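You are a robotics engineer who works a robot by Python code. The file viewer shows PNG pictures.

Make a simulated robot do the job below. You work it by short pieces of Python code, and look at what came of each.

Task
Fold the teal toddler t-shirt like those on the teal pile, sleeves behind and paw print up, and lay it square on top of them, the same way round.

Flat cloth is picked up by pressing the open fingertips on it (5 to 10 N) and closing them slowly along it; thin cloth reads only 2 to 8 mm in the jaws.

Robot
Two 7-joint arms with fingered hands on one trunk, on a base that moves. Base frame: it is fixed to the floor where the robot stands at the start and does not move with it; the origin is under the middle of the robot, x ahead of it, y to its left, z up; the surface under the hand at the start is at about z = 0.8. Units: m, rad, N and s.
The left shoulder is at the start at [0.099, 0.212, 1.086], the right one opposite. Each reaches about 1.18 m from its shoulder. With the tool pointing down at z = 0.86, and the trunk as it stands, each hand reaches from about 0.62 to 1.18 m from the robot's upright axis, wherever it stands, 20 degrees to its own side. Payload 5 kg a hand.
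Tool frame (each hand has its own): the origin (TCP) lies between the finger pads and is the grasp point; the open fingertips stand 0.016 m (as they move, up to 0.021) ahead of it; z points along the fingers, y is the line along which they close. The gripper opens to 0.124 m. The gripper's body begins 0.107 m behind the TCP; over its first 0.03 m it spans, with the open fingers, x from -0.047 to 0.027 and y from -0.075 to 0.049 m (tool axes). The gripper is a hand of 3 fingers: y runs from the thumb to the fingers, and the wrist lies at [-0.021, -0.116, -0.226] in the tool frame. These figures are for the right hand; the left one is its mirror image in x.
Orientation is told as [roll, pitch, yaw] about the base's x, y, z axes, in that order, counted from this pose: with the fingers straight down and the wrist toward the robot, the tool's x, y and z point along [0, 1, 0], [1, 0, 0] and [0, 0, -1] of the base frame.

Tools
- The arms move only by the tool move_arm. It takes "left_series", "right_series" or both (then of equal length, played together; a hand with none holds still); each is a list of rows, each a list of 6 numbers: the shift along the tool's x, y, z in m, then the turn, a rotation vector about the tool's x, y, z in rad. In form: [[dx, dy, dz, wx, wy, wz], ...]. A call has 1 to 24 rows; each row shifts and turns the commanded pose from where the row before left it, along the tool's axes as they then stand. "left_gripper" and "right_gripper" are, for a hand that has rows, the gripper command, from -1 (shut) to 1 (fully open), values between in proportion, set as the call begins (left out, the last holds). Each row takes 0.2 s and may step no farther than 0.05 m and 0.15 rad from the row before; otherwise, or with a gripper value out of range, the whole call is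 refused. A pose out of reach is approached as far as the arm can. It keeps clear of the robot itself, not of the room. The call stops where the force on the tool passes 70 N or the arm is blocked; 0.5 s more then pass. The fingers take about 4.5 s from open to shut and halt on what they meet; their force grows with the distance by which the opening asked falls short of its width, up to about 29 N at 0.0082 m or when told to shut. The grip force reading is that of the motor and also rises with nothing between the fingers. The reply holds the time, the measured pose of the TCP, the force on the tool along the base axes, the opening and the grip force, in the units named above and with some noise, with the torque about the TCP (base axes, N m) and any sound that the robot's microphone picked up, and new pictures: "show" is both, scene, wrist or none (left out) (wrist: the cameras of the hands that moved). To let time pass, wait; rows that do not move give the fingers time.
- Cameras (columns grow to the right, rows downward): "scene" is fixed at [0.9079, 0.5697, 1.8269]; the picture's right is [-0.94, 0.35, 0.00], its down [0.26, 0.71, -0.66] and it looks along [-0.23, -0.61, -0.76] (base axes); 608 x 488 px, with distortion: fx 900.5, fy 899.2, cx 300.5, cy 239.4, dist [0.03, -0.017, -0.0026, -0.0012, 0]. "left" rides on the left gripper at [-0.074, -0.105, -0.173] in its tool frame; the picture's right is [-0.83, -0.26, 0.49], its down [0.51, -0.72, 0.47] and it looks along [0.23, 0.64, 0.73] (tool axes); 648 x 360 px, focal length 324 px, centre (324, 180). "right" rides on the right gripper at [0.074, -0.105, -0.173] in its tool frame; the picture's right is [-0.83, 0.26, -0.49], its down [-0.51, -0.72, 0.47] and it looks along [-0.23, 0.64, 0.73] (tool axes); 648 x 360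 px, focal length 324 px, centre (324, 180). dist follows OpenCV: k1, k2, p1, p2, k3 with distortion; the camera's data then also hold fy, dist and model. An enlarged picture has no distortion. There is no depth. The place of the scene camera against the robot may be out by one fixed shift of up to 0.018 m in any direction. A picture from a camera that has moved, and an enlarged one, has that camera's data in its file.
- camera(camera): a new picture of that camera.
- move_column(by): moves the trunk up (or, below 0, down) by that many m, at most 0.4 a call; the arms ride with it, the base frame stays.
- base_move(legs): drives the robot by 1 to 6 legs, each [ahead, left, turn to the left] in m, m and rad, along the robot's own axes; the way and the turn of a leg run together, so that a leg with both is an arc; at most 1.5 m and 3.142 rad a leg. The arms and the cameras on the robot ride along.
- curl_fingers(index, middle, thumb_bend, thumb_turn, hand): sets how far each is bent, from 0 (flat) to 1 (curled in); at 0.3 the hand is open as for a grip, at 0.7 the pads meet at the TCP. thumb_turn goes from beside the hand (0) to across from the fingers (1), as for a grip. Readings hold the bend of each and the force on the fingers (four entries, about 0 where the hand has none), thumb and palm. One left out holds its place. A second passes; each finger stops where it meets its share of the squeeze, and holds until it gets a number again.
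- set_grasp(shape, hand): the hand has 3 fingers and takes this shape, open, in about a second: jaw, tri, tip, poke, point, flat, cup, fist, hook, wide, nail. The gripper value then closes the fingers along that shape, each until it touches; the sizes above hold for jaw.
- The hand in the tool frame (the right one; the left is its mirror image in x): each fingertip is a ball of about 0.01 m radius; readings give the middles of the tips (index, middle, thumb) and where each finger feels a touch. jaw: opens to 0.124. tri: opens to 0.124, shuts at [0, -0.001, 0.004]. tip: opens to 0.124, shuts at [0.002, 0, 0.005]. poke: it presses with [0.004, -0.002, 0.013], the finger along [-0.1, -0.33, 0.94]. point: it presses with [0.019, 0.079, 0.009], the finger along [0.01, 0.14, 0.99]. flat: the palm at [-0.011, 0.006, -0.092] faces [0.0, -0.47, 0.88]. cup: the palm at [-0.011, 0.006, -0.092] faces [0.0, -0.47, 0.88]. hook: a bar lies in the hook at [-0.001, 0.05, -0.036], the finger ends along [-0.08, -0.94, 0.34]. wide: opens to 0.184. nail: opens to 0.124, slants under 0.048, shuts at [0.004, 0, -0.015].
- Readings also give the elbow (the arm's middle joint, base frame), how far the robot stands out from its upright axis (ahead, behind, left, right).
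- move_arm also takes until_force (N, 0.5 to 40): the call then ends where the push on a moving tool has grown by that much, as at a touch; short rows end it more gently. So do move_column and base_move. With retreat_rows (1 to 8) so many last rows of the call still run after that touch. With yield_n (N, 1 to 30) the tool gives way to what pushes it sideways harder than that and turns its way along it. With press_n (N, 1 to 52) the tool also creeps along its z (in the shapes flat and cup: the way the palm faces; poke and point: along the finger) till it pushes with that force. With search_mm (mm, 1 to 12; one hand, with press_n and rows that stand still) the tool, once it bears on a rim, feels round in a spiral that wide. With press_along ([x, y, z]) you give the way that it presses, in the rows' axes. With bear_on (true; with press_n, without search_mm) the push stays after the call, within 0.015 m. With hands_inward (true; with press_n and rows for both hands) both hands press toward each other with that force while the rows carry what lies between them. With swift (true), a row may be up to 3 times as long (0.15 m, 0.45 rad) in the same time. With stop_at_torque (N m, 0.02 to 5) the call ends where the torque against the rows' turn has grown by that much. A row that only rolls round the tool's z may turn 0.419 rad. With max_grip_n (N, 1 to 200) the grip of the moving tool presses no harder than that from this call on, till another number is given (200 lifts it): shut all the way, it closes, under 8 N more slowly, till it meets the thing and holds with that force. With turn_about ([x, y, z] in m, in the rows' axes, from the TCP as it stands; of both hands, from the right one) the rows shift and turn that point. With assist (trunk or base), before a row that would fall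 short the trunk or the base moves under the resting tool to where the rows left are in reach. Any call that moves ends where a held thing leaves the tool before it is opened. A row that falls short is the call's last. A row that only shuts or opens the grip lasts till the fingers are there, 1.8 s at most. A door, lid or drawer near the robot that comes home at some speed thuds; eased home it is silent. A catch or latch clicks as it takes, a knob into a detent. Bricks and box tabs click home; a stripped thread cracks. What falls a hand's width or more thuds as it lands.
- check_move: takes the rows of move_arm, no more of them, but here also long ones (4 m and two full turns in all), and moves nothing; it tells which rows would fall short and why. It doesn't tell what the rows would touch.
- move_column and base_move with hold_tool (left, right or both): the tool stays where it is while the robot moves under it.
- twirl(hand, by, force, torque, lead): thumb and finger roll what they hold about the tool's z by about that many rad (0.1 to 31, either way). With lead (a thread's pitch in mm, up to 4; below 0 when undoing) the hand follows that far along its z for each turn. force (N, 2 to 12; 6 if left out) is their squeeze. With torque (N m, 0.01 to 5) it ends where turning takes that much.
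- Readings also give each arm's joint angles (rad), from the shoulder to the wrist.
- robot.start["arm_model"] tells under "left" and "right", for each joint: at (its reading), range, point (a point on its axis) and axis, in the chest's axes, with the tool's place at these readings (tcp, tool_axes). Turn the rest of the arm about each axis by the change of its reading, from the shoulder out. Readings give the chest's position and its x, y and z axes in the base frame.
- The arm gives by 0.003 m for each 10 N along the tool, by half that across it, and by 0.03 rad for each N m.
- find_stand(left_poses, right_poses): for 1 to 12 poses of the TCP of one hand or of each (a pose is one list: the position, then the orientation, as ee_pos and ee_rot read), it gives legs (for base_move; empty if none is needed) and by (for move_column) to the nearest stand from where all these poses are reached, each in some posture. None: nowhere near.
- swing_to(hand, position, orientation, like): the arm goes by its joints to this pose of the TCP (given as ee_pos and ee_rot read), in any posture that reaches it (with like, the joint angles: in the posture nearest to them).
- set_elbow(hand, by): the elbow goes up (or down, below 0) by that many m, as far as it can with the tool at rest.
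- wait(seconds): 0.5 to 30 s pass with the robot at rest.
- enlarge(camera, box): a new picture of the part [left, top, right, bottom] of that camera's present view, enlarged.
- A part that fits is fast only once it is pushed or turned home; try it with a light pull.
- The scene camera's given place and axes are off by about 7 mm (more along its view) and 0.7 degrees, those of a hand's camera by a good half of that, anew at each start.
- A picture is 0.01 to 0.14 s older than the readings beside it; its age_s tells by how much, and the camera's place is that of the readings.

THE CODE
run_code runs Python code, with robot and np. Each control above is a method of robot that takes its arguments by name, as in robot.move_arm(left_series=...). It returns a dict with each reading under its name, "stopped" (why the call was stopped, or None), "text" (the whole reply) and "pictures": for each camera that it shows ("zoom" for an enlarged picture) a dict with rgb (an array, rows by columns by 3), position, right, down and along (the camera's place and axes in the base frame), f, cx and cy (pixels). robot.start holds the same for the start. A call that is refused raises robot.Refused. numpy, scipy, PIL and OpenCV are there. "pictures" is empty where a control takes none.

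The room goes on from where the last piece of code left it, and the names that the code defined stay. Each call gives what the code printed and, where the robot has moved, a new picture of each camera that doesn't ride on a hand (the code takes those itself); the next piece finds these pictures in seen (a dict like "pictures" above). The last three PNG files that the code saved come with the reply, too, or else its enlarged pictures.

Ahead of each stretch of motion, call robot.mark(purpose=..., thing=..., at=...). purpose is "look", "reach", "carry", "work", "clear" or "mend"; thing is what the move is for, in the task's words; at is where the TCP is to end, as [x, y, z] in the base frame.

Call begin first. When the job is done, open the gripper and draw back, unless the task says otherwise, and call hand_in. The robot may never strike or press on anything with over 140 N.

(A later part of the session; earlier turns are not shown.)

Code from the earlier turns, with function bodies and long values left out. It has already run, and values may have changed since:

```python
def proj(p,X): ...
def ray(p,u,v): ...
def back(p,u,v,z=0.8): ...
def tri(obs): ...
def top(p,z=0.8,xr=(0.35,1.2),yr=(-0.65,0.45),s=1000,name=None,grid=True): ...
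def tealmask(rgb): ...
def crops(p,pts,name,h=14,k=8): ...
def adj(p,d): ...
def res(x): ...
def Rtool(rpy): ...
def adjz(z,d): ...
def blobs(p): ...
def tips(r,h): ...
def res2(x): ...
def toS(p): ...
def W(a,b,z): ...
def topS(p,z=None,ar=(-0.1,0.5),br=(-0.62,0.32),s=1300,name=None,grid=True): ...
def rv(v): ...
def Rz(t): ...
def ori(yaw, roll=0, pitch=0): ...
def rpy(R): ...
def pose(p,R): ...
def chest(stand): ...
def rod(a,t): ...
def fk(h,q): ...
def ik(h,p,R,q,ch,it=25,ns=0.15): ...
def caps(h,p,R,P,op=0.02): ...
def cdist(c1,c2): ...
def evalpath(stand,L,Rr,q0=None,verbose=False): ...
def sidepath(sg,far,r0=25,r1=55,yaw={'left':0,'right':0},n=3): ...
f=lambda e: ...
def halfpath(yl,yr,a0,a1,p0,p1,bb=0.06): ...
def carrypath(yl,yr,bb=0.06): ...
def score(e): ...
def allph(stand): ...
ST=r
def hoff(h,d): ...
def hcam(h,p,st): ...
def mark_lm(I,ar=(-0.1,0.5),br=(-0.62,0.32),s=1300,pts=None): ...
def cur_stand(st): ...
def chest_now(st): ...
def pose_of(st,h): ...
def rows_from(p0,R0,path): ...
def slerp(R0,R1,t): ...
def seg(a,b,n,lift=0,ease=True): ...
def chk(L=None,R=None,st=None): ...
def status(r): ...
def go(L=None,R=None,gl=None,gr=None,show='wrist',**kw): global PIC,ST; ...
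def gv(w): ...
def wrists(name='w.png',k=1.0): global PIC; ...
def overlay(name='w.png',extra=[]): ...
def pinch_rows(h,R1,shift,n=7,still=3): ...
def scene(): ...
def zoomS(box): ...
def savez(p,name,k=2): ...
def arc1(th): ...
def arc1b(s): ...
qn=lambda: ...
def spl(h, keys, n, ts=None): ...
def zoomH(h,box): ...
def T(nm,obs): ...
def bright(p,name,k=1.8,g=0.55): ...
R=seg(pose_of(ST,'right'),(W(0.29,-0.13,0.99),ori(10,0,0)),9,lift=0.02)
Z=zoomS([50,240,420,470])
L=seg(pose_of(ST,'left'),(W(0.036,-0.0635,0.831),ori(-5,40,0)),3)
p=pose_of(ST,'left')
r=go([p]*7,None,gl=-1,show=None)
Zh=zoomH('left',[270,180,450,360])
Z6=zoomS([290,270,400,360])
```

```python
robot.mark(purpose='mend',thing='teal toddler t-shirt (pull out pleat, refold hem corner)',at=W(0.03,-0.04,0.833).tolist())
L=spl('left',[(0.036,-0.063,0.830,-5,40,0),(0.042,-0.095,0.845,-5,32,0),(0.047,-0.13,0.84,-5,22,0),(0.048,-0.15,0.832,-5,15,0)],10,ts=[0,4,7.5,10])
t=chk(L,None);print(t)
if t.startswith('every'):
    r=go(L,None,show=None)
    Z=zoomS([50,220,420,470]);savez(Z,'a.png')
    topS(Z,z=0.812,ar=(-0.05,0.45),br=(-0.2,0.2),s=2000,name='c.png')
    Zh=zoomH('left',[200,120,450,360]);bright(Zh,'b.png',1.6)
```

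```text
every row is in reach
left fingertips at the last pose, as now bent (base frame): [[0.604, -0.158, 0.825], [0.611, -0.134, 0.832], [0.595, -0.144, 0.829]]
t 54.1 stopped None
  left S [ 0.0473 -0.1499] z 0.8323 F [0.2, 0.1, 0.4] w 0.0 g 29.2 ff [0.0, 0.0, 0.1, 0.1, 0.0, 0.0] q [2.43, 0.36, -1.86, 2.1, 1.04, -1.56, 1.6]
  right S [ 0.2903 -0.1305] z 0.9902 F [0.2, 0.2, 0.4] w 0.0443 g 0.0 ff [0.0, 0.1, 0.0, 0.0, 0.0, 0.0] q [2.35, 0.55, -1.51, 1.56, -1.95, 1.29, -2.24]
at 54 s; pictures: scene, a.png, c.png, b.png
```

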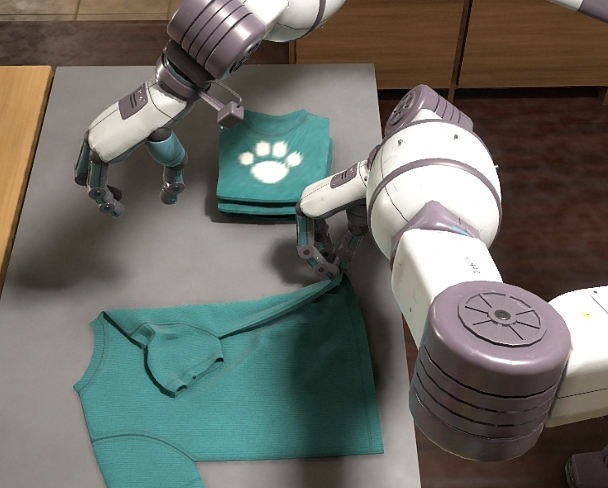

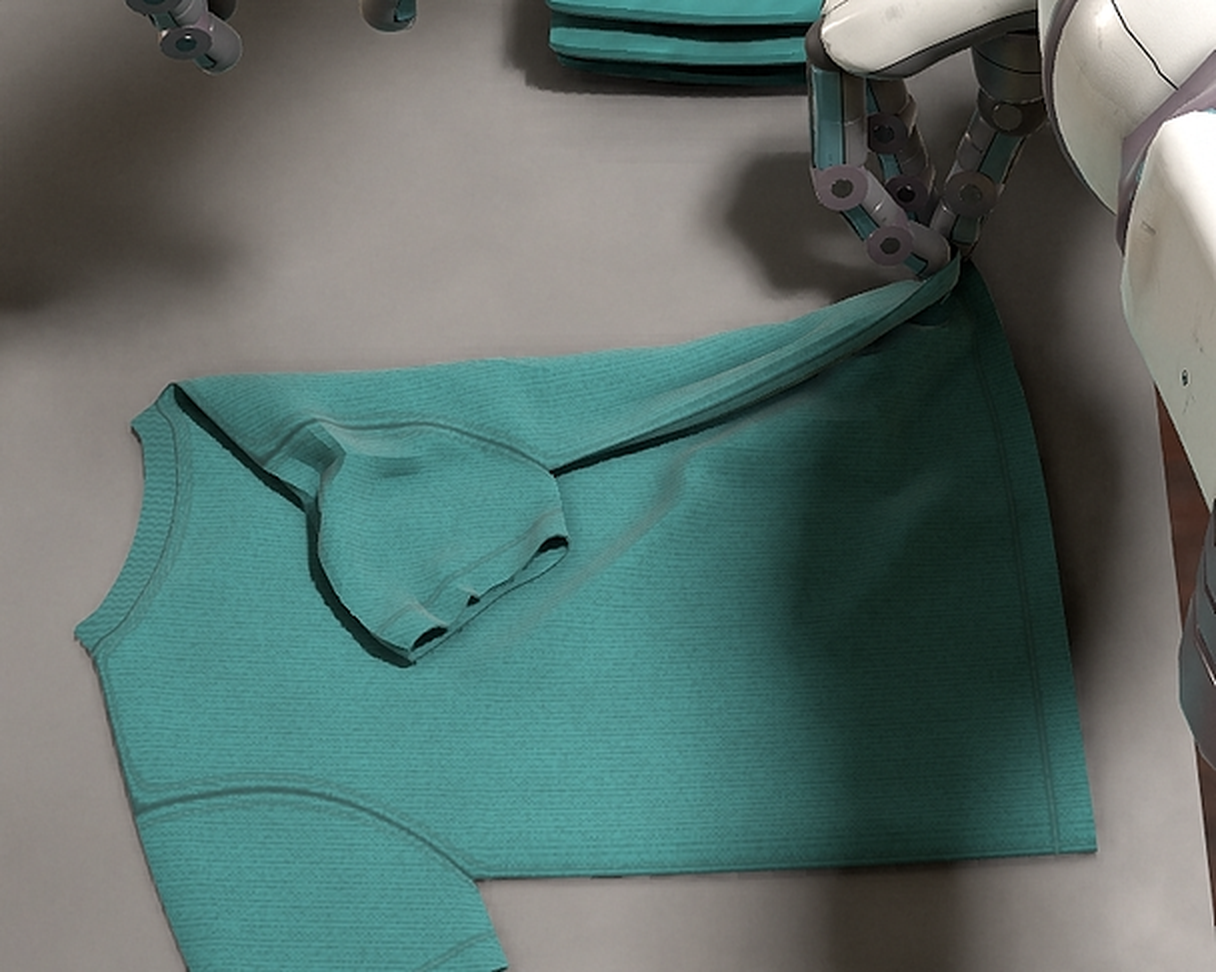

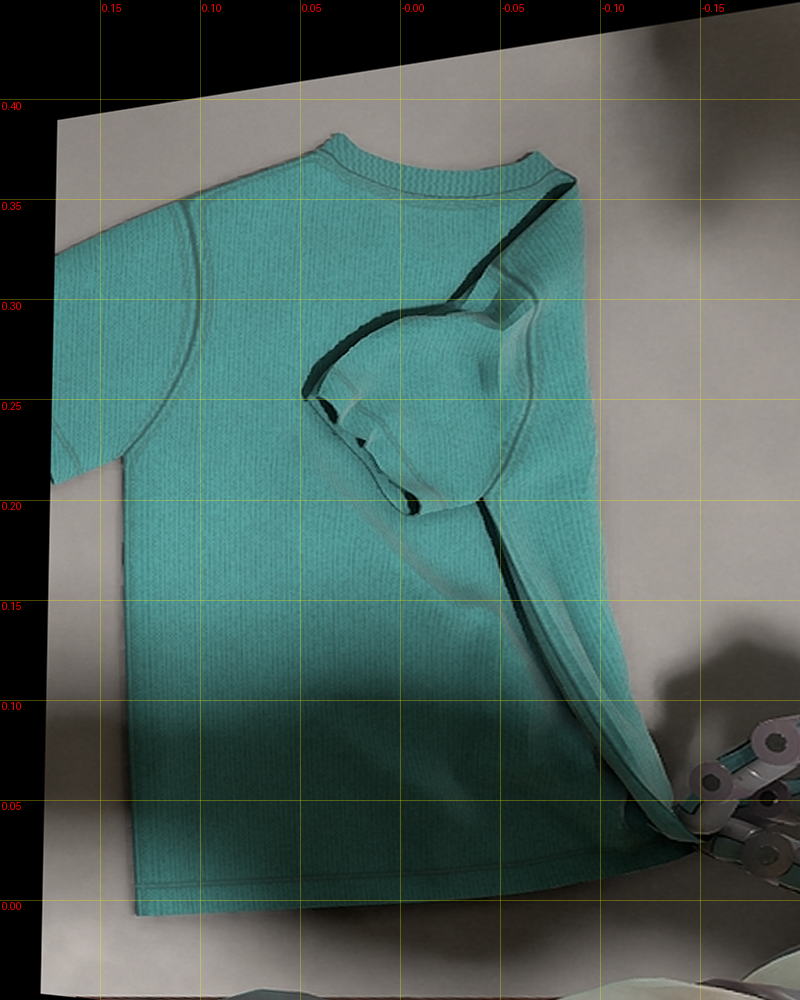

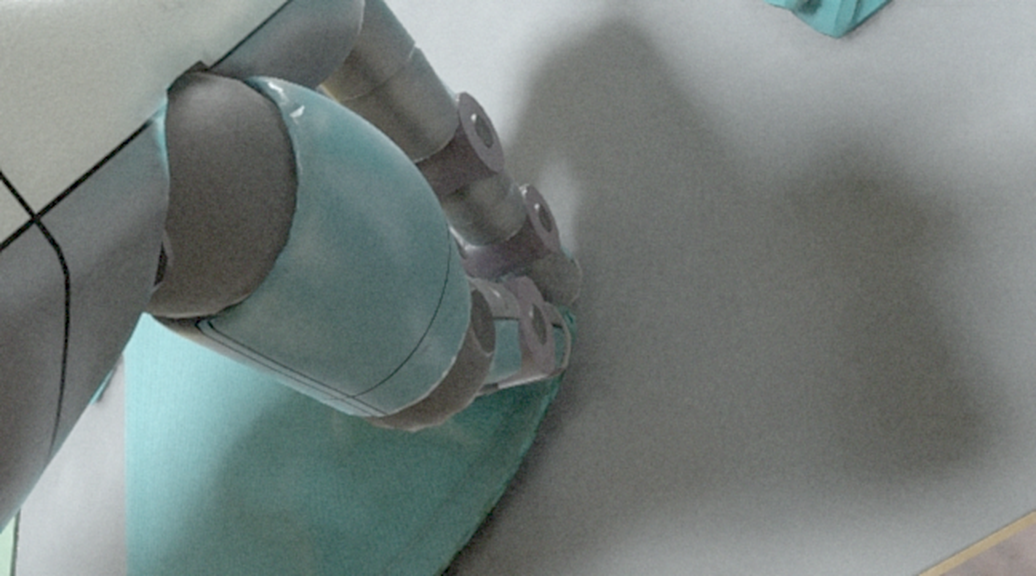

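```python
L=spl('left',[(0.047,-0.15,0.832,-5,15,0),(0.041,-0.132,0.840,-5,-12,0),(0.033,-0.104,0.846,-5,-42,0),(0.027,-0.075,0.842,-5,-62,0),(0.024,-0.052,0.835,-5,-68,0)],14,ts=[0,3.7,7.5,11,14])
t=chk(L,None);print(t)
if t.startswith('every'):
    r=go(L,None,show=None)
    Z=zoomS([50,220,420,470]);savez(Z,'a.png')
    topS(Z,z=0.812,ar=(-0.05,0.45),br=(-0.2,0.2),s=2000,name='c.png')
    Zh=zoomH('left',[200,160,450,360]);bright(Zh,'b.png',1.6)
```

```text
every row is in reach
left fingertips at the last pose, as now bent (base frame): [[0.613, -0.058, 0.841], [0.616, -0.048, 0.817], [0.603, -0.049, 0.831]]
t 57.2 stopped None
  left S [ 0.0234 -0.0522] z 0.8347 F [-0.4, -0.3, 0.0] w 0.0 g 28.8 ff [0.0, 0.1, 0.1, 0.0, 0.1, 0.0] q [1.57, 1.17, -1.35, 2.26, 0.23, -0.2, 2.21]
  right S [ 0.2905 -0.1303] z 0.9903 F [0.1, 0.0, 0.3] w 0.0443 g 0.0 ff [0.1, 0.0, 0.1, 0.0, 0.1, 0.1] q [2.35, 0.55, -1.51, 1.56, -1.95, 1.29, -2.24]
at 57 s; pictures: scene, a.png, c.png, b.png
```

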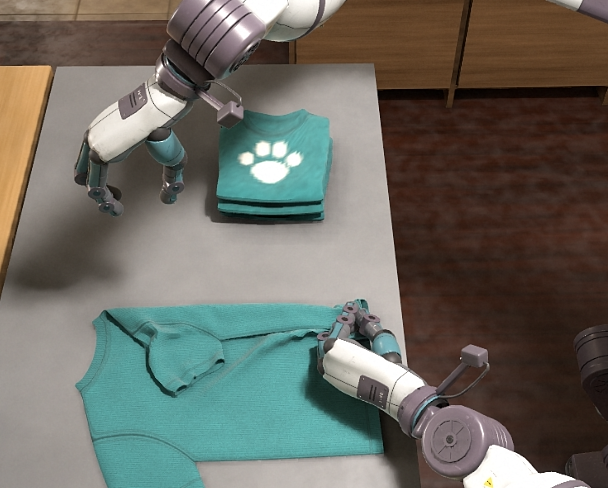

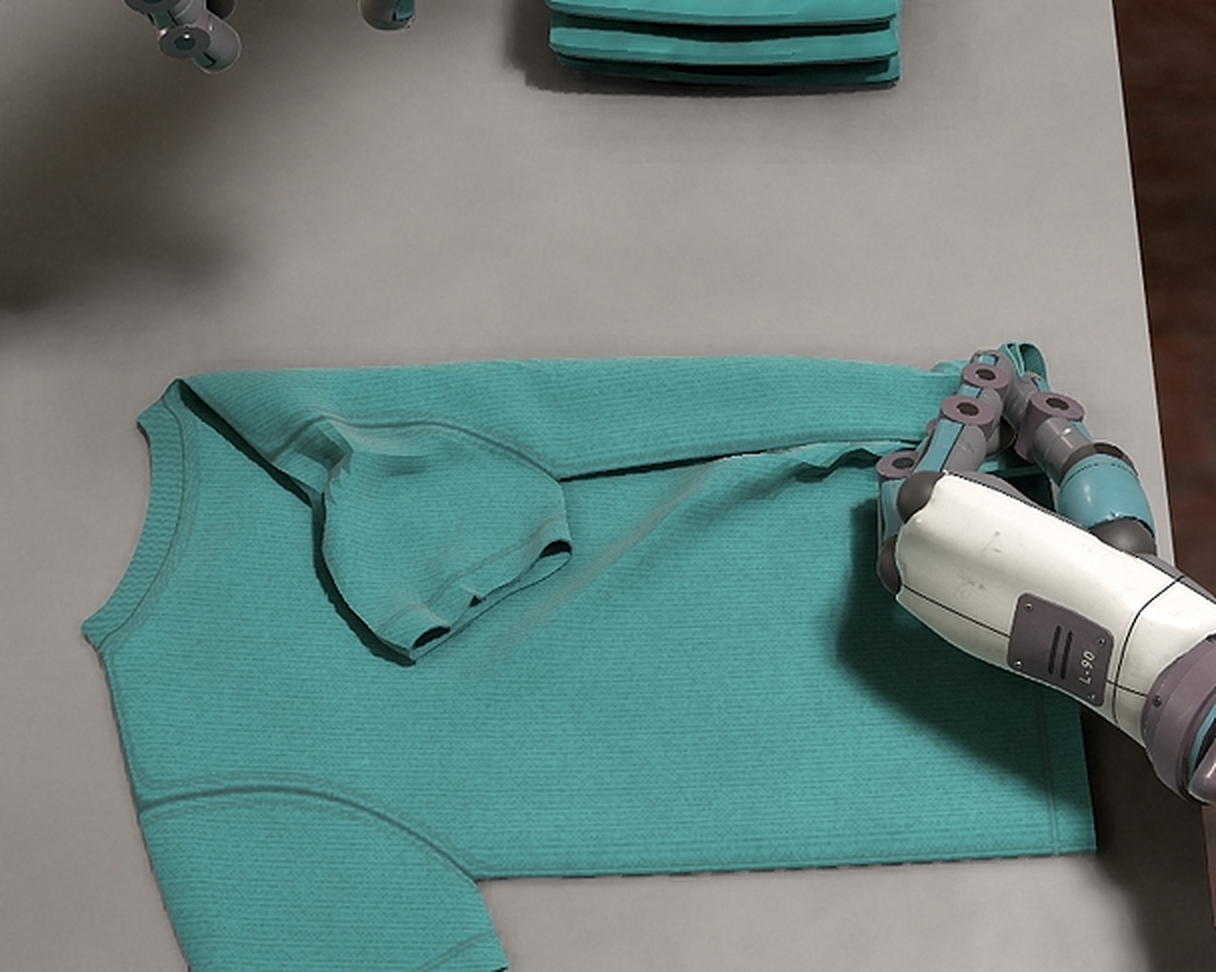

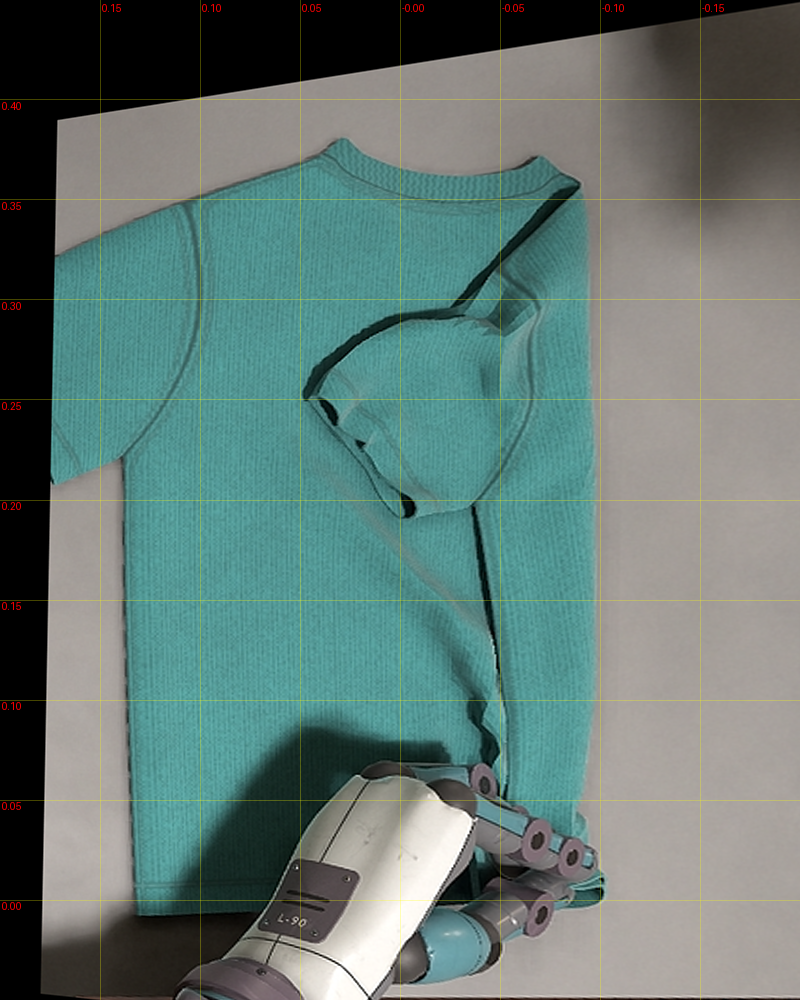

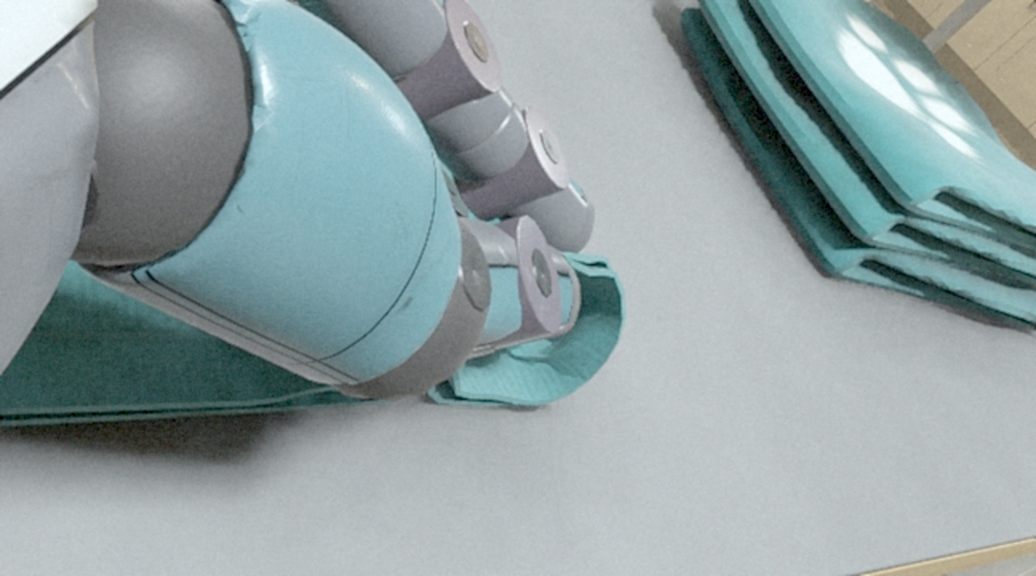

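```python
robot.mark(purpose='clear',thing='teal toddler t-shirt (right side folded)',at=W(0.03,0.09,0.92).tolist())
L=spl('left',[(0.0235,-0.052,0.835,-5,-68,0),(0.022,-0.041,0.835,-5,-68,0),(0.021,-0.03,0.836,-5,-68,0),(0.022,0.015,0.855,-5,-62,0),(0.03,0.09,0.92,-5,-35,0)],13,ts=[0,2.5,5,8.5,13])
r=go(L,None,gl=gv(0.03),show=None)
Z=zoomS([50,220,420,470]);savez(Z,'a.png')
topS(Z,z=0.812,ar=(-0.05,0.45),br=(-0.2,0.2),s=2000,name='c.png')
wrists()
```

```text
t 60.5 stopped None
  left S [0.03  0.091] z 0.9198 F [-0.2, -0.3, -0.3] w 0.0308 g 0.1 ff [0.0, 0.0, 0.1, 0.0, 0.0, 0.0] q [2.58, 1.37, -1.98, 2.3, 1.33, -0.62, 1.18]
  right S [ 0.2907 -0.1305] z 0.99 F [-0.2, 0.0, 0.1] w 0.0443 g 0.1 ff [0.0, 0.0, 0.0, 0.0, 0.0, 0.0] q [2.35, 0.55, -1.51, 1.56, -1.95, 1.29, -2.24]
at 61 s; pictures: scene, a.png, c.png, w.png
```

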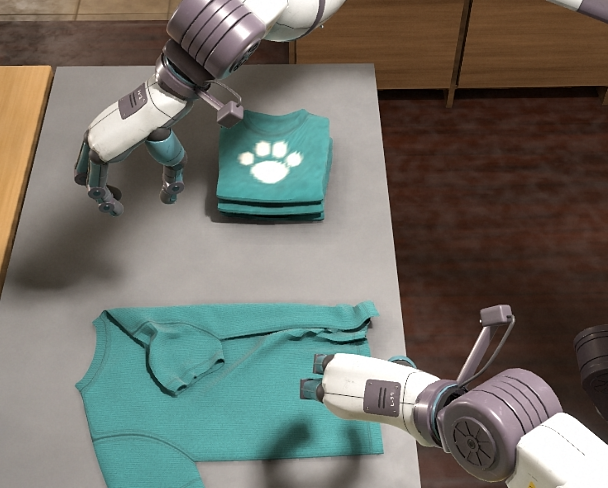

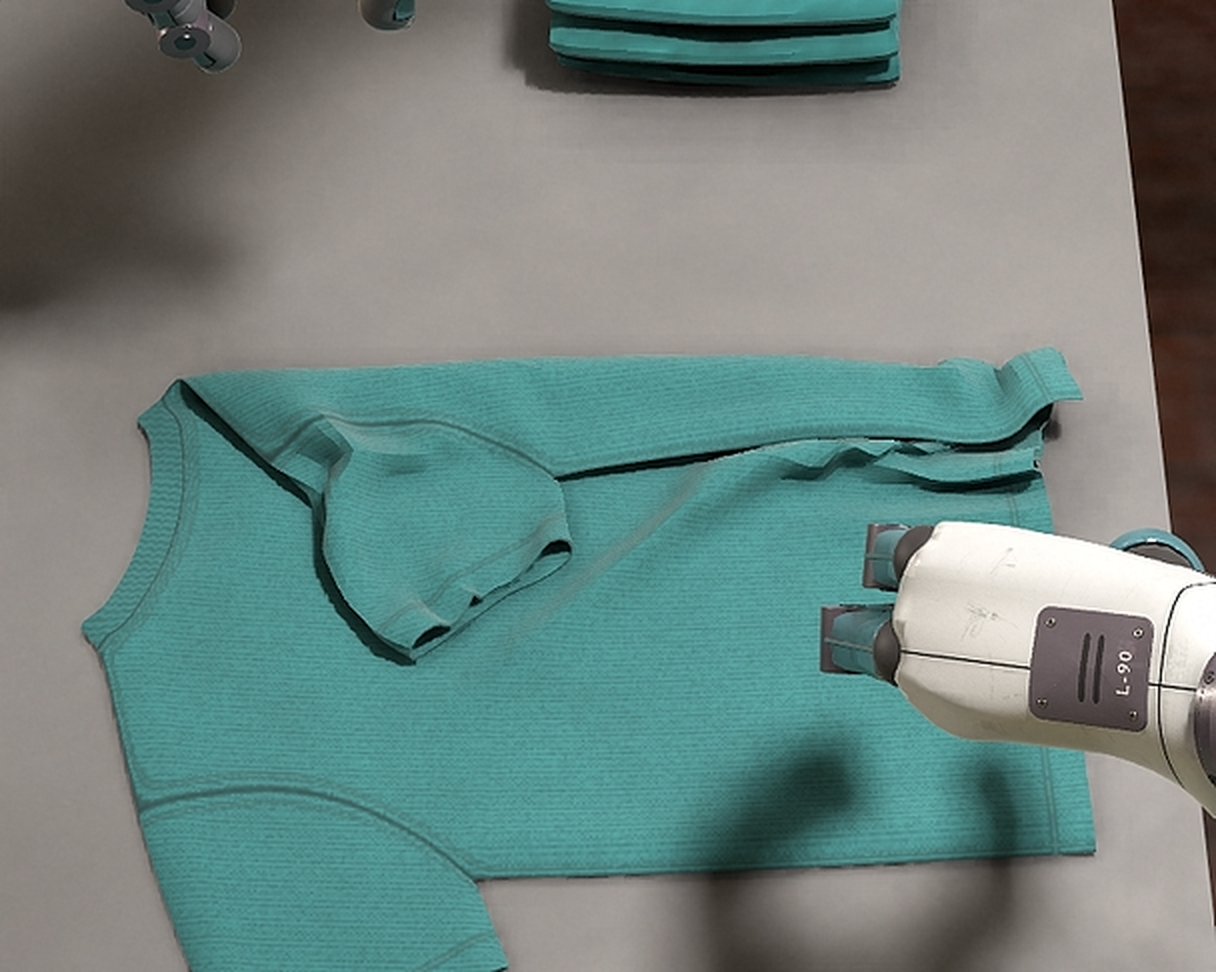

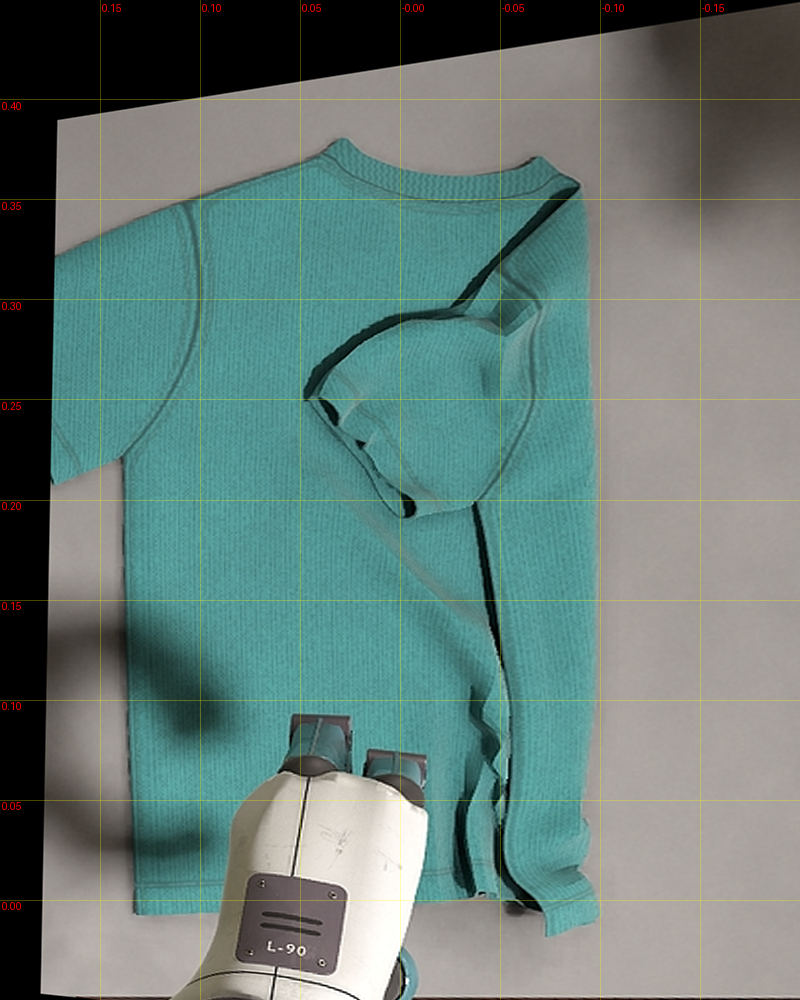

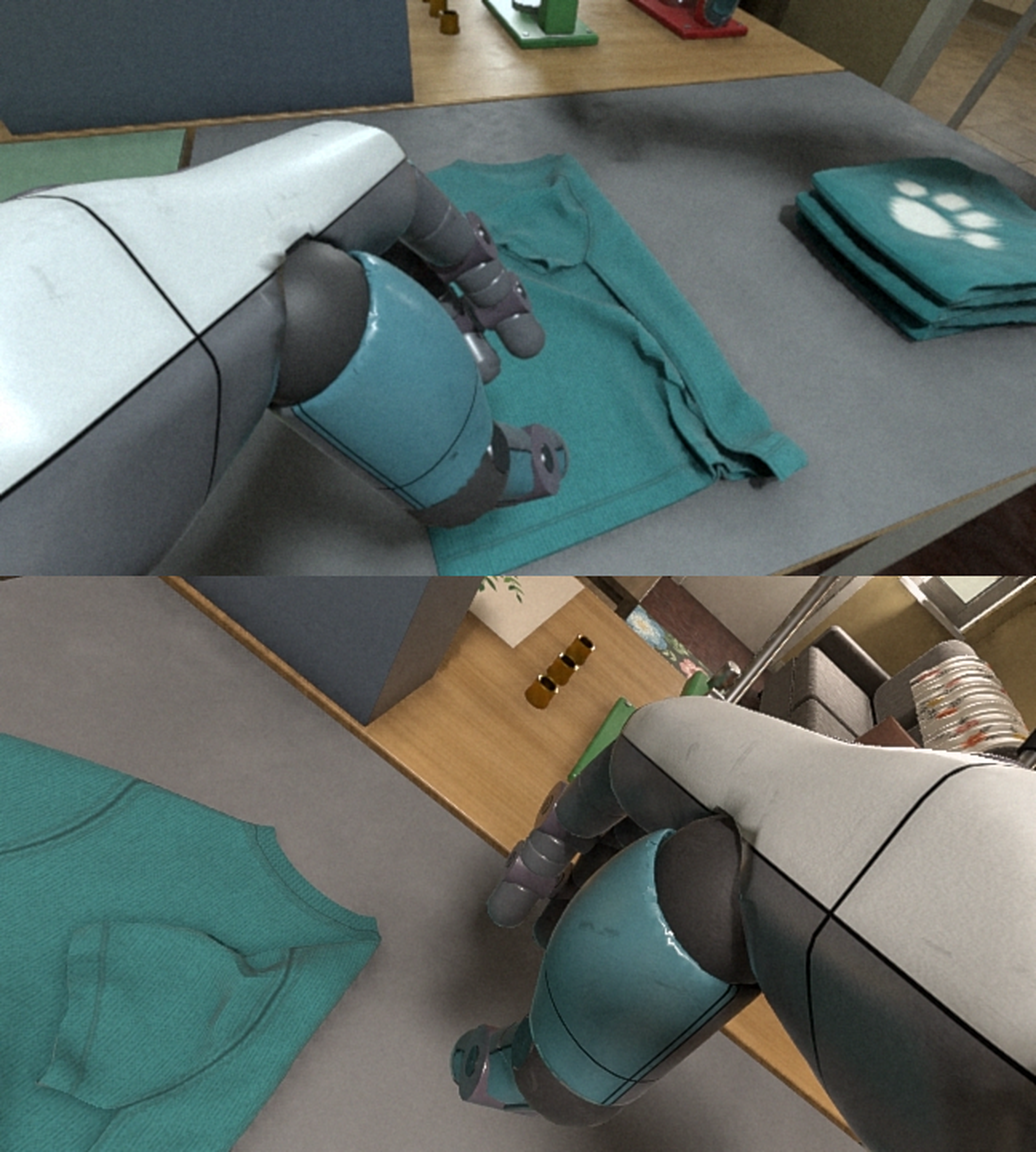

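```python
def arcL(a0,a1,b0,bf,bend,zend,yaw,r0,r1,th,z0=0.82):
    rad=b0-bf;t=np.radians(th)
    ro=min(r1,r0+th*(r1-r0)/100)
    if th<=90: b=bf+rad*np.cos(t);zz=z0+(rad-0.008)*np.sin(t)
    else: b=bf+(bend-bf)*np.sin(t-np.pi/2);zz=zend+(z0+rad-0.008-zend)*np.cos(t-np.pi/2)
    return (W(a0+(a1-a0)*th/180,b,zz),ori(yaw,ro,0))
ths=[0,45,90,135,180]
def tryfold(far,yf,f0,f1,yn,n0,n1):
    F=[arcL(0.245,0.245,0.195,0.069,-0.035,0.845,yf,f0,f1,t) for t in ths];N_=[arcL(0.038,0.03,0.124,0.069,0.035,0.835,yn,n0,n1,t) for t in ths]
    up=lambda P:(P[0][0]+[0,0,0.06],P[0][1])
    if far=='left':
        L=[(W(0.1,0.22,0.95),ori(-5,-25)),up(F)]+F;R=[(W(0.1,-0.08,0.95),ori(10,0)),up(N_)]+N_
    else:
        L=[(W(0.03,0.12,0.9),ori(-5,-35)),up(N_)]+N_;R=[(W(0.28,0.0,0.97),ori(10,0)),up(F)]+F
    t=chk(L,R);print(far,(yf,f0,f1),(yn,n0,n1),'|',' / '.join(l for l in t.split('\n') if 'fingertips' not in l)[:420])
tryfold('left',10,-20,45,5,-30,68)
tryfold('left',0,-20,45,15,-25,68)
tryfold('left',-15,-20,45,15,-20,65)
tryfold('left',20,-20,40,20,-15,65)
tryfold('right',30,-25,45,-5,-45,48)
tryfold('right',30,-35,45,-10,-50,45)
tryfold('right',30,-15,45,-10,-30,40)
```

```text
left (10, -20, 45) (5, -30, 68) | every row is in reach
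left (0, -20, 45) (15, -25, 68) | every row is in reach
left (-15, -20, 45) (15, -20, 65) | every row is in reach
left (20, -20, 40) (20, -15, 65) | every row is in reach
right (30, -25, 45) (-5, -45, 48) | every row is in reach
right (30, -35, 45) (-10, -50, 45) | every row is in reach
right (30, -15, 45) (-10, -30, 40) | every row is in reach
at 61 s; pictures: scene
```

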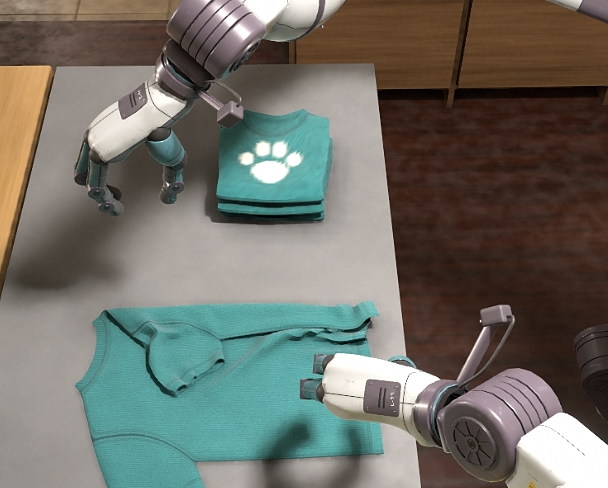

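```python
print(chk([(W(0.1,0.0,0.95),ori(0))],[(W(0.12,-0.02,0.95),ori(0))])[:400])
tryfold('left',10,-20,50,10,-38,68)
tryfold('left',20,-20,50,10,-38,68)
tryfold('left',0,-20,55,15,-42,68)
def caps(h,p,R,P,op=0.02):
    s=1 if h=='right' else -1
    T_=lambda x,y,z:p+R@np.array([s*x,y,z])
    mid0=P[5]+(P[3]-P[5])*0.35;mid1=P[5]+(P[3]-P[5])*0.5
    return [(T_(-.004,op/2+.012,-.005),T_(-.005,.045,-.07),.024),(T_(-.005,.045,-.07),T_(-.01,.02,-.12),.028),(T_(0,-op/2-.01,-.005),T_(0,-.055,-.10),.018),(T_(-.01,0,-.125),T_(-.021,-.116,-.226),.035),
            (T_(-.021,-.116,-.226),T_(-.021,-.116,-.227),.052),(T_(.074,-.105,-.173),T_(.075,-.115,-.19),.018),(P[5],P[3],.04),(mid0,mid1,.068),(P[3],P[1],.05)]
for yf,f0,f1,yn,n0,n1 in [(10,-20,50,10,-38,68),(0,-20,50,15,-38,68),(-10,-20,50,15,-35,68)]:
    F=[arcL(0.245,0.245,0.195,0.069,-0.035,0.845,yf,f0,f1,t) for t in ths];N_=[arcL(0.038,0.03,0.124,0.069,0.035,0.835,yn,n0,n1,t) for t in ths]
    print(f(evalpath(cur_stand(ST),F,N_,q0=qn(),verbose=(yf==0))))
Zr=hcam('right',robot.camera(camera='right')['pictures']['right'],ST)
```

```text
left hand would fall short: row 1 (row 1: the arm would meet the other arm; short by 0.024 m and 0.122 rad; another posture of the arm reaches the last pose; with assist the robot looks for a place from which the rows are in reach)
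right hand would fall short: row 1 (row 1: the arm would meet the other arm; short by 0.034 m and 0.035 rad; another posture of the arm reaches the last pose; with assi
left (10, -20, 50) (10, -38, 68) | every row is in reach
left (20, -20, 50) (10, -38, 68) | every row is in reach
left (0, -20, 55) (15, -42, 68) | every row is in reach
{'mL': 0.18, 'mR': 0.03, 'clear': 0.025, 'err': 0.0, 'low': -0.129}
left [ 2.25  1.07 -1.77  1.7   1.39 -0.71  0.82] 0.0 elbow [-0.25  0.51] 1.09
right [ 2.44 -0.18 -1.91  1.6  -1.89  1.72 -1.84] 0.0 elbow [-0.04 -0.19] 1.18
  clear 0.04
left [ 2.42  0.87 -1.77  1.79  1.06 -1.26  0.94] 0.0 elbow [-0.18  0.45] 1.15
right [ 2.32  0.29 -1.73  2.04 -2.24  1.27 -1.43] 0.0 elbow [-0.03 -0.42] 1.13
  clear 0.078
left [ 2.49  0.5  -1.88  1.72  0.9  -1.69  0.92] 0.0 elbow [-0.08  0.31] 1.2
right [ 1.64  0.66 -1.3   2.21 -2.83  0.73 -1.24] 0.0 elbow [-0.15 -0.58] 0.88
  clear 0.093
left [ 2.47  0.3  -1.95  1.62  0.91 -1.77  0.96] 0.0 elbow [-0.05  0.22] 1.2
right [ 1.22  0.61 -0.93  2.2  -2.74  0.59 -1.54] 0.0 elbow [-0.25 -0.57] 0.76
  clear 0.098
left [ 2.4   0.23 -2.    1.57  0.88 -1.75  1.04] 0.0 elbow [-0.04  0.19] 1.16
right [ 1.08  0.57 -0.81  2.19 -2.64  0.59 -1.75] 0.0 elbow [-0.29 -0.55] 0.72
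  clear 0.09
{'mL': 0.24, 'mR': 0.03, 'clear': 0.04, 'err': 0.0, 'low': -0.138}
{'mL': 0.3, 'mR': 0.03, 'clear': 0.061, 'err': 0.0, 'low': -0.139}
at 61 s; pictures: scene
```

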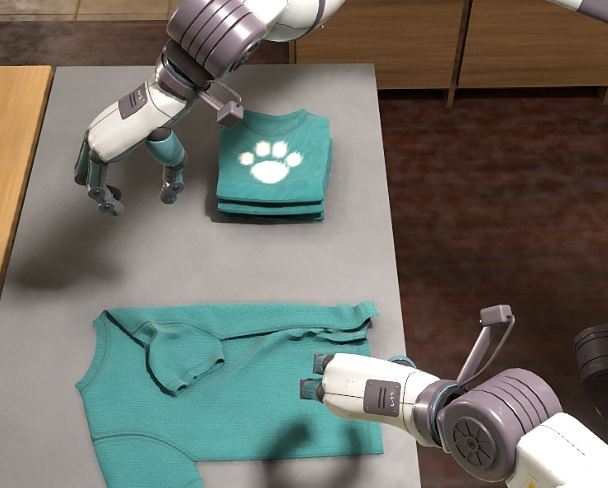

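```python
from scipy.optimize import brentq
def tipsloc(h,w):
    s=1 if h=='right' else -1
    return np.array([[s*0.008,w/2+0.009,0.005],[-s*0.016,w/2+0.0095,0.0045],[0,-w/2-0.0108,0.0033]])
def level(h,yaw,roll,w=None,TP=None,extra=0.0):
    TP=tipsloc(h,w) if TP is None else np.array(TP)
    def fz(pi):
        zz=(TP@ori(yaw,roll,pi).T)[:,2];return zz[:2].min()-zz[2]-extra
    return brentq(fz,-40,40)
def place_thumb(h,yaw,roll,w,ab,zc):
    pi=level(h,yaw,roll,w);Rm=ori(yaw,roll,pi);TP=tipsloc(h,w)@Rm.T
    p=W(ab[0],ab[1],zc)-TP[2]
    print(h,'pitch',round(pi,1),'tips',[(toS(p+t).round(3).tolist(),round(float((p+t)[2]),3)) for t in TP])
    return (*toS(p),p[2],yaw,roll,pi)
kL=place_thumb('left',10,-22,0.032,(0.241,0.184),0.842)
kR=place_thumb('right',2,-36,0.032,(0.004,0.121),0.842)
robot.mark(purpose='reach',thing='teal toddler t-shirt (left sleeve and hem corner)',at=W(kL[0],kL[1],0.818).tolist())
L=spl('left',[(0.03,0.091,0.92,-5,-35,0),(0.10,0.19,0.935,-3,-28,-2),(0.21,0.205,0.905,5,-23,-6),(kL[0],kL[1],kL[2]+0.012,*kL[3:]),kL],16,ts=[0,4.5,9,13,16])
R=spl('right',[(0.291,-0.13,0.99,10,0,0),(0.17,-0.13,0.975,10,0,0),(0.055,-0.04,0.94,8,-12,-3),(kR[0],0.09,0.885,3,-30,-6),kR],16,ts=[0,4.5,9,13,16])
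t=chk(L,R);print(t);print(f(evalpath(cur_stand(ST),L,R,q0=qn())))
if t.startswith('every'):
    r=go(L,R,gv(0.032),gv(0.032),show=None)
    print(r['left_fingertips'],r['right_fingertips'])
    LM={};ZT=0.806
    overlay()
```

```text
left pitch -12.1 tips [([0.293, 0.184], 0.851), ([0.291, 0.207], 0.842), ([0.241, 0.184], 0.842)]
right pitch -7.9 tips [([0.056, 0.128], 0.842), ([0.055, 0.109], 0.857), ([0.004, 0.121], 0.842)]
every row is in reach
left fingertips at the last pose, as now bent (base frame): [[0.945, 0.086, 0.852], [0.95, 0.107, 0.843], [0.896, 0.103, 0.843]]
right fingertips at the last pose, as now bent (base frame): [[0.708, 0.108, 0.843], [0.702, 0.09, 0.857], [0.643, 0.123, 0.841]]
{'mL': 0.26, 'mR': 0.14, 'clear': 0.031, 'err': 0.0, 'low': 0.105}
t 64.1 stopped None
  left S [0.2675 0.1889] z 0.8495 F [-0.2, 0.1, 0.0] w 0.0321 g 0.1 ff [0.0, 0.0, 0.0, 0.1, 0.0, 0.1] q [2.44, 1.06, -2.0, 1.78, 1.06, -0.57, 1.3]
  right S [0.0306 0.1236] z 0.8479 F [-0.1, 0.5, -0.1] w 0.0313 g 0.0 ff [0.0, 0.1, 0.0, 0.0, 0.0, 0.0] q [2.35, -0.2, -1.82, 1.64, -2.09, 2.02, -1.59]
[[-0.0077, 0.0256, 0.0049], [0.0165, 0.0254, 0.0048], [0.0006, -0.0269, 0.0024]] [[0.008, 0.0261, 0.0051], [-0.0162, 0.0266, 0.0037], [0.0006, -0.0262, 0.004]]
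at 64 s; pictures: scene, left.png, right.png
```

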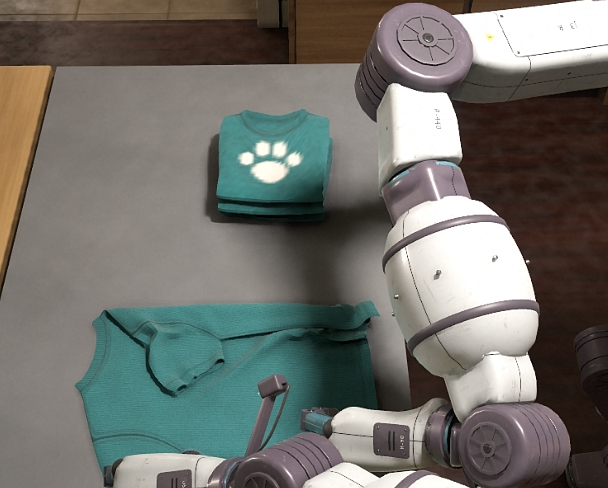

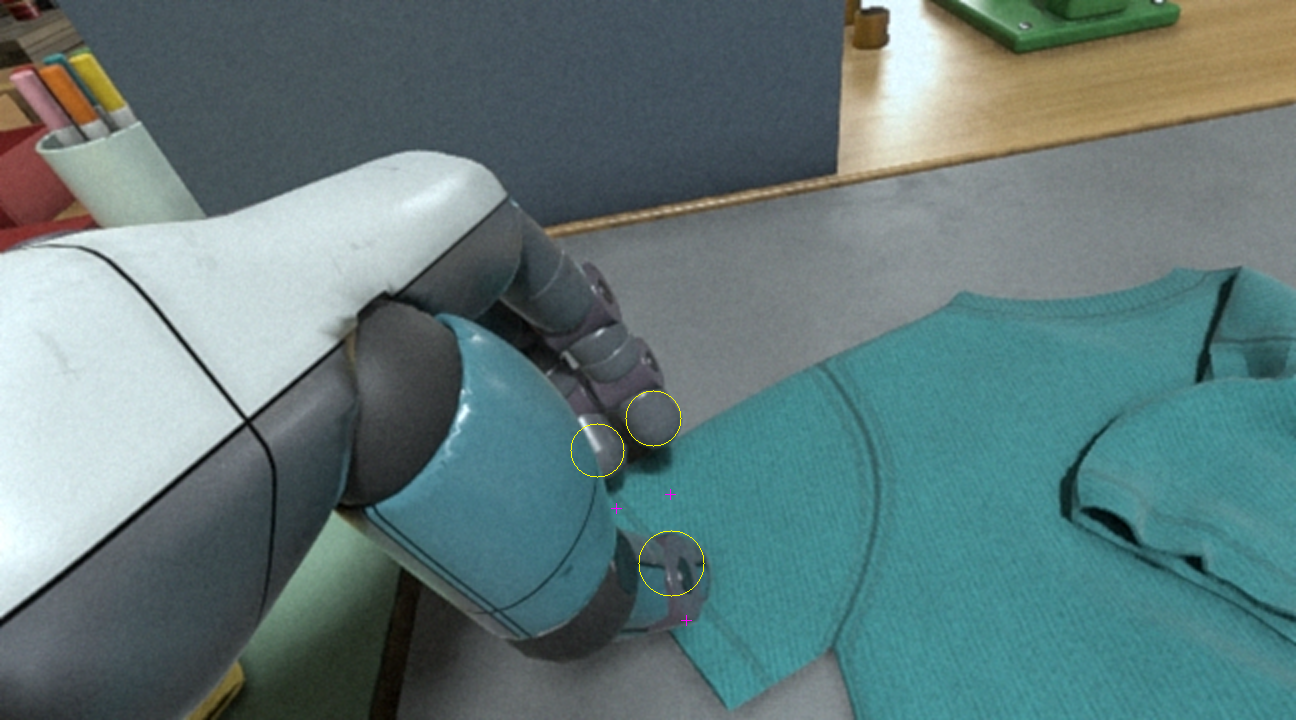

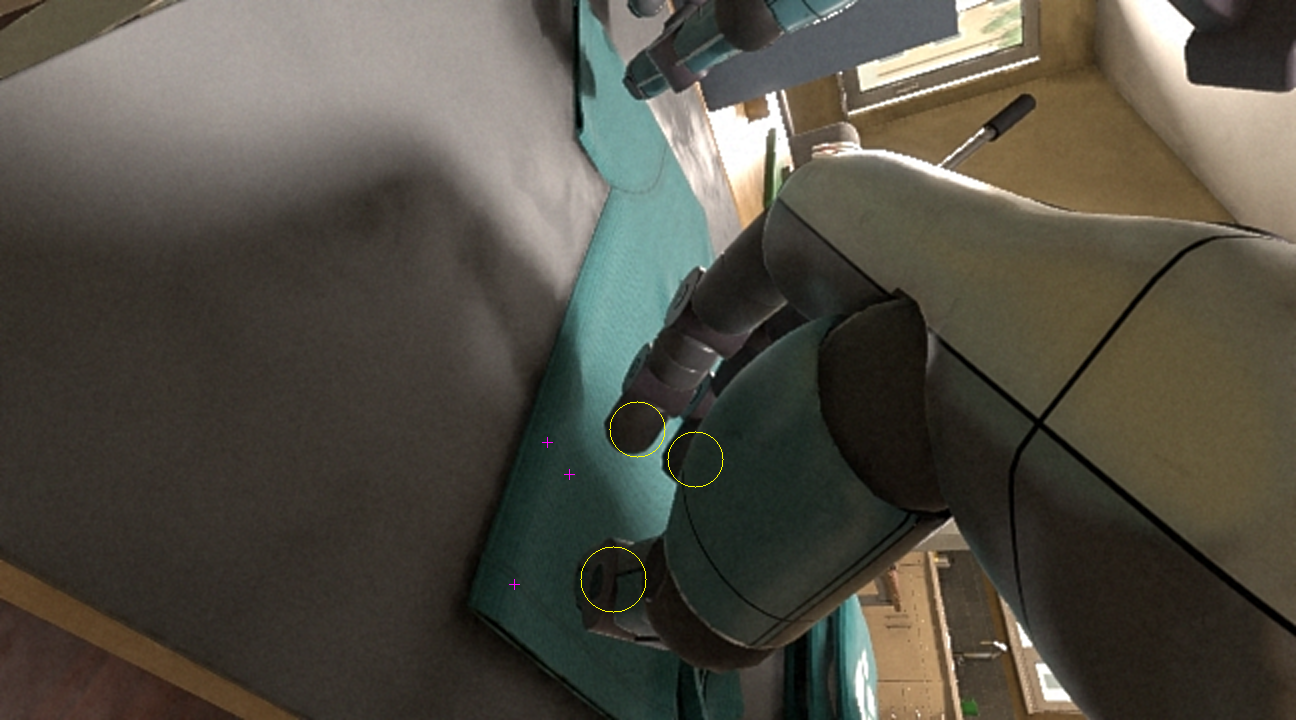

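```python
qr=hcam('right',PIC['right'],ST);ql=hcam('left',PIC['left'],ST)
for zz in (0.806,0.809):
    print(zz,[toS(back(qr,u/2,v/2,zz)).round(4).tolist() for u,v in [(470,603),(540,385),(600,715),(611,188)]])
    print(zz,[toS(back(ql,u/2,v/2,zz)).round(4).tolist() for u,v in [(729,708),(670,630),(690,432),(835,650),(820,362),(963,292),(1178,267)]])
for h in ('left','right'): print(h,[(toS(t).round(4).tolist(),round(float(t[2]),4)) for t in tips(ST,h)],ST[h+'_ee_rot'])
print(rpy(ori(*kR[3:])))
```

```text
0.806 [[-0.0095, 0.1375], [0.0729, 0.1422], [-0.0088, 0.0478], [0.214, 0.1445]]
0.806 [[0.212, 0.1748], [0.239, 0.1901], [0.3247, 0.1718], [0.2243, 0.1386], [0.3537, 0.1067], [0.3851, 0.0266], [0.3758, -0.0716]]
0.809 [[-0.0113, 0.1409], [0.0691, 0.1455], [-0.0106, 0.0534], [0.2069, 0.1477]]
0.809 [[0.211, 0.1748], [0.2376, 0.1899], [0.3221, 0.1718], [0.223, 0.139], [0.3507, 0.1076], [0.3816, 0.0287], [0.3724, -0.0682]]
left [([0.2941, 0.1841], 0.8518), ([0.2918, 0.2062], 0.8423), ([0.2416, 0.1844], 0.8432)] [-0.41, -0.145, -0.173]
right [([0.0575, 0.1276], 0.8421), ([0.0566, 0.1089], 0.8576), ([0.005, 0.121], 0.8413)] [-0.637, -0.117, -0.307]
[-0.6319331  -0.11717036 -0.30237658]
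at 64 s; pictures: none, as the robot has not moved
```

```python
def place_thumb2(h,yaw,roll,ab,zc,extra=0):
    TP0=np.array(ST[h+'_fingertips']);pi=level(h,yaw,roll,TP=TP0,extra=extra);Rm=ori(yaw,roll,pi);TP=TP0@Rm.T
    p=W(ab[0],ab[1],zc)-TP[2]
    print(h,'pitch',round(pi,1),'tips',[(toS(p+t).round(3).tolist(),round(float((p+t)[2]),3)) for t in TP])
    return (*toS(p),p[2],yaw,roll,pi)
kL=place_thumb2('left',10,-22,(0.2415,0.182),0.824,extra=-0.001)
kR=place_thumb2('right',2,-34,(0.000,0.126),0.824,extra=-0.0005)
K=lambda k:(W(*k[:3]),ori(*k[3:]))
L=seg(pose_of(ST,'left'),K(kL),3,ease=False);R=seg(pose_of(ST,'right'),K(kR),3,ease=False)
L+=[L[-1]]*5;R+=[R[-1]]*5
dn=[(K(k)[1].T@[0,0,-1.]) for k in (kL,kR)];print(dn)
PA=(dn[0]+dn[1]);PA=(PA/np.linalg.norm(PA)).tolist()
t=chk(L,R);print(t)
if t.startswith('every'):
    r=go(L,R,press_n=6,press_along=PA,show=None)
    def cop(h):
        F=np.array(ST[h+'_ft_force']);M=np.array(ST[h+'_moment']);return (toS(np.array(ST[h+'_ee_pos'])[:2]+np.array([-M[1],M[0]])/max(F[2],0.1))).round(3)
    for h in ('left','right'): print(h,'cop',cop(h),[(toS(t).round(4).tolist(),round(float(t[2]),4)) for t in tips(ST,h)])
    overlay()
```

```text
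left pitch -12.1 tips [([0.294, 0.182], 0.833), ([0.292, 0.204], 0.823), ([0.241, 0.182], 0.824)]
right pitch -6.1 tips [([0.052, 0.133], 0.824), ([0.052, 0.114], 0.838), ([0.0, 0.126], 0.824)]
[array([ 0.39715619, -0.14321989,  0.90650705]), array([ 0.55939328, -0.08692687,  0.82433178])]
every row is in reach
left fingertips at the last pose, as now bent (base frame): [[0.945, 0.084, 0.833], [0.95, 0.105, 0.823], [0.895, 0.1, 0.824]]
right fingertips at the last pose, as now bent (base frame): [[0.7, 0.117, 0.824], [0.693, 0.099, 0.838], [0.648, 0.127, 0.825]]
t 66.2 stopped None
  left S [0.2674 0.1872] z 0.8234 F [-0.9, 0.7, 6.8] w 0.0305 g 0.0 ff [0.0, 0.1, 0.1, 0.0, 3.0, 0.0] q [2.38, 1.06, -1.98, 1.77, 0.99, -0.56, 1.35]
  right S [0.0249 0.1279] z 0.8194 F [0.4, 0.3, 5.3] w 0.0324 g 0.0 ff [1.9, 0.1, 0.0, 0.0, 0.0, 0.0] q [2.31, -0.19, -1.83, 1.65, -2.11, 1.97, -1.56]
left cop [0.244 0.182] [([0.294, 0.1825], 0.8257), ([0.2915, 0.2046], 0.8161), ([0.243, 0.1803], 0.8164)]
right cop [0.016 0.131] [([0.0515, 0.1326], 0.8131), ([0.0513, 0.1133], 0.8277), ([-0.0014, 0.125], 0.8147)]
at 66 s; pictures: scene, left.png, right.png
```

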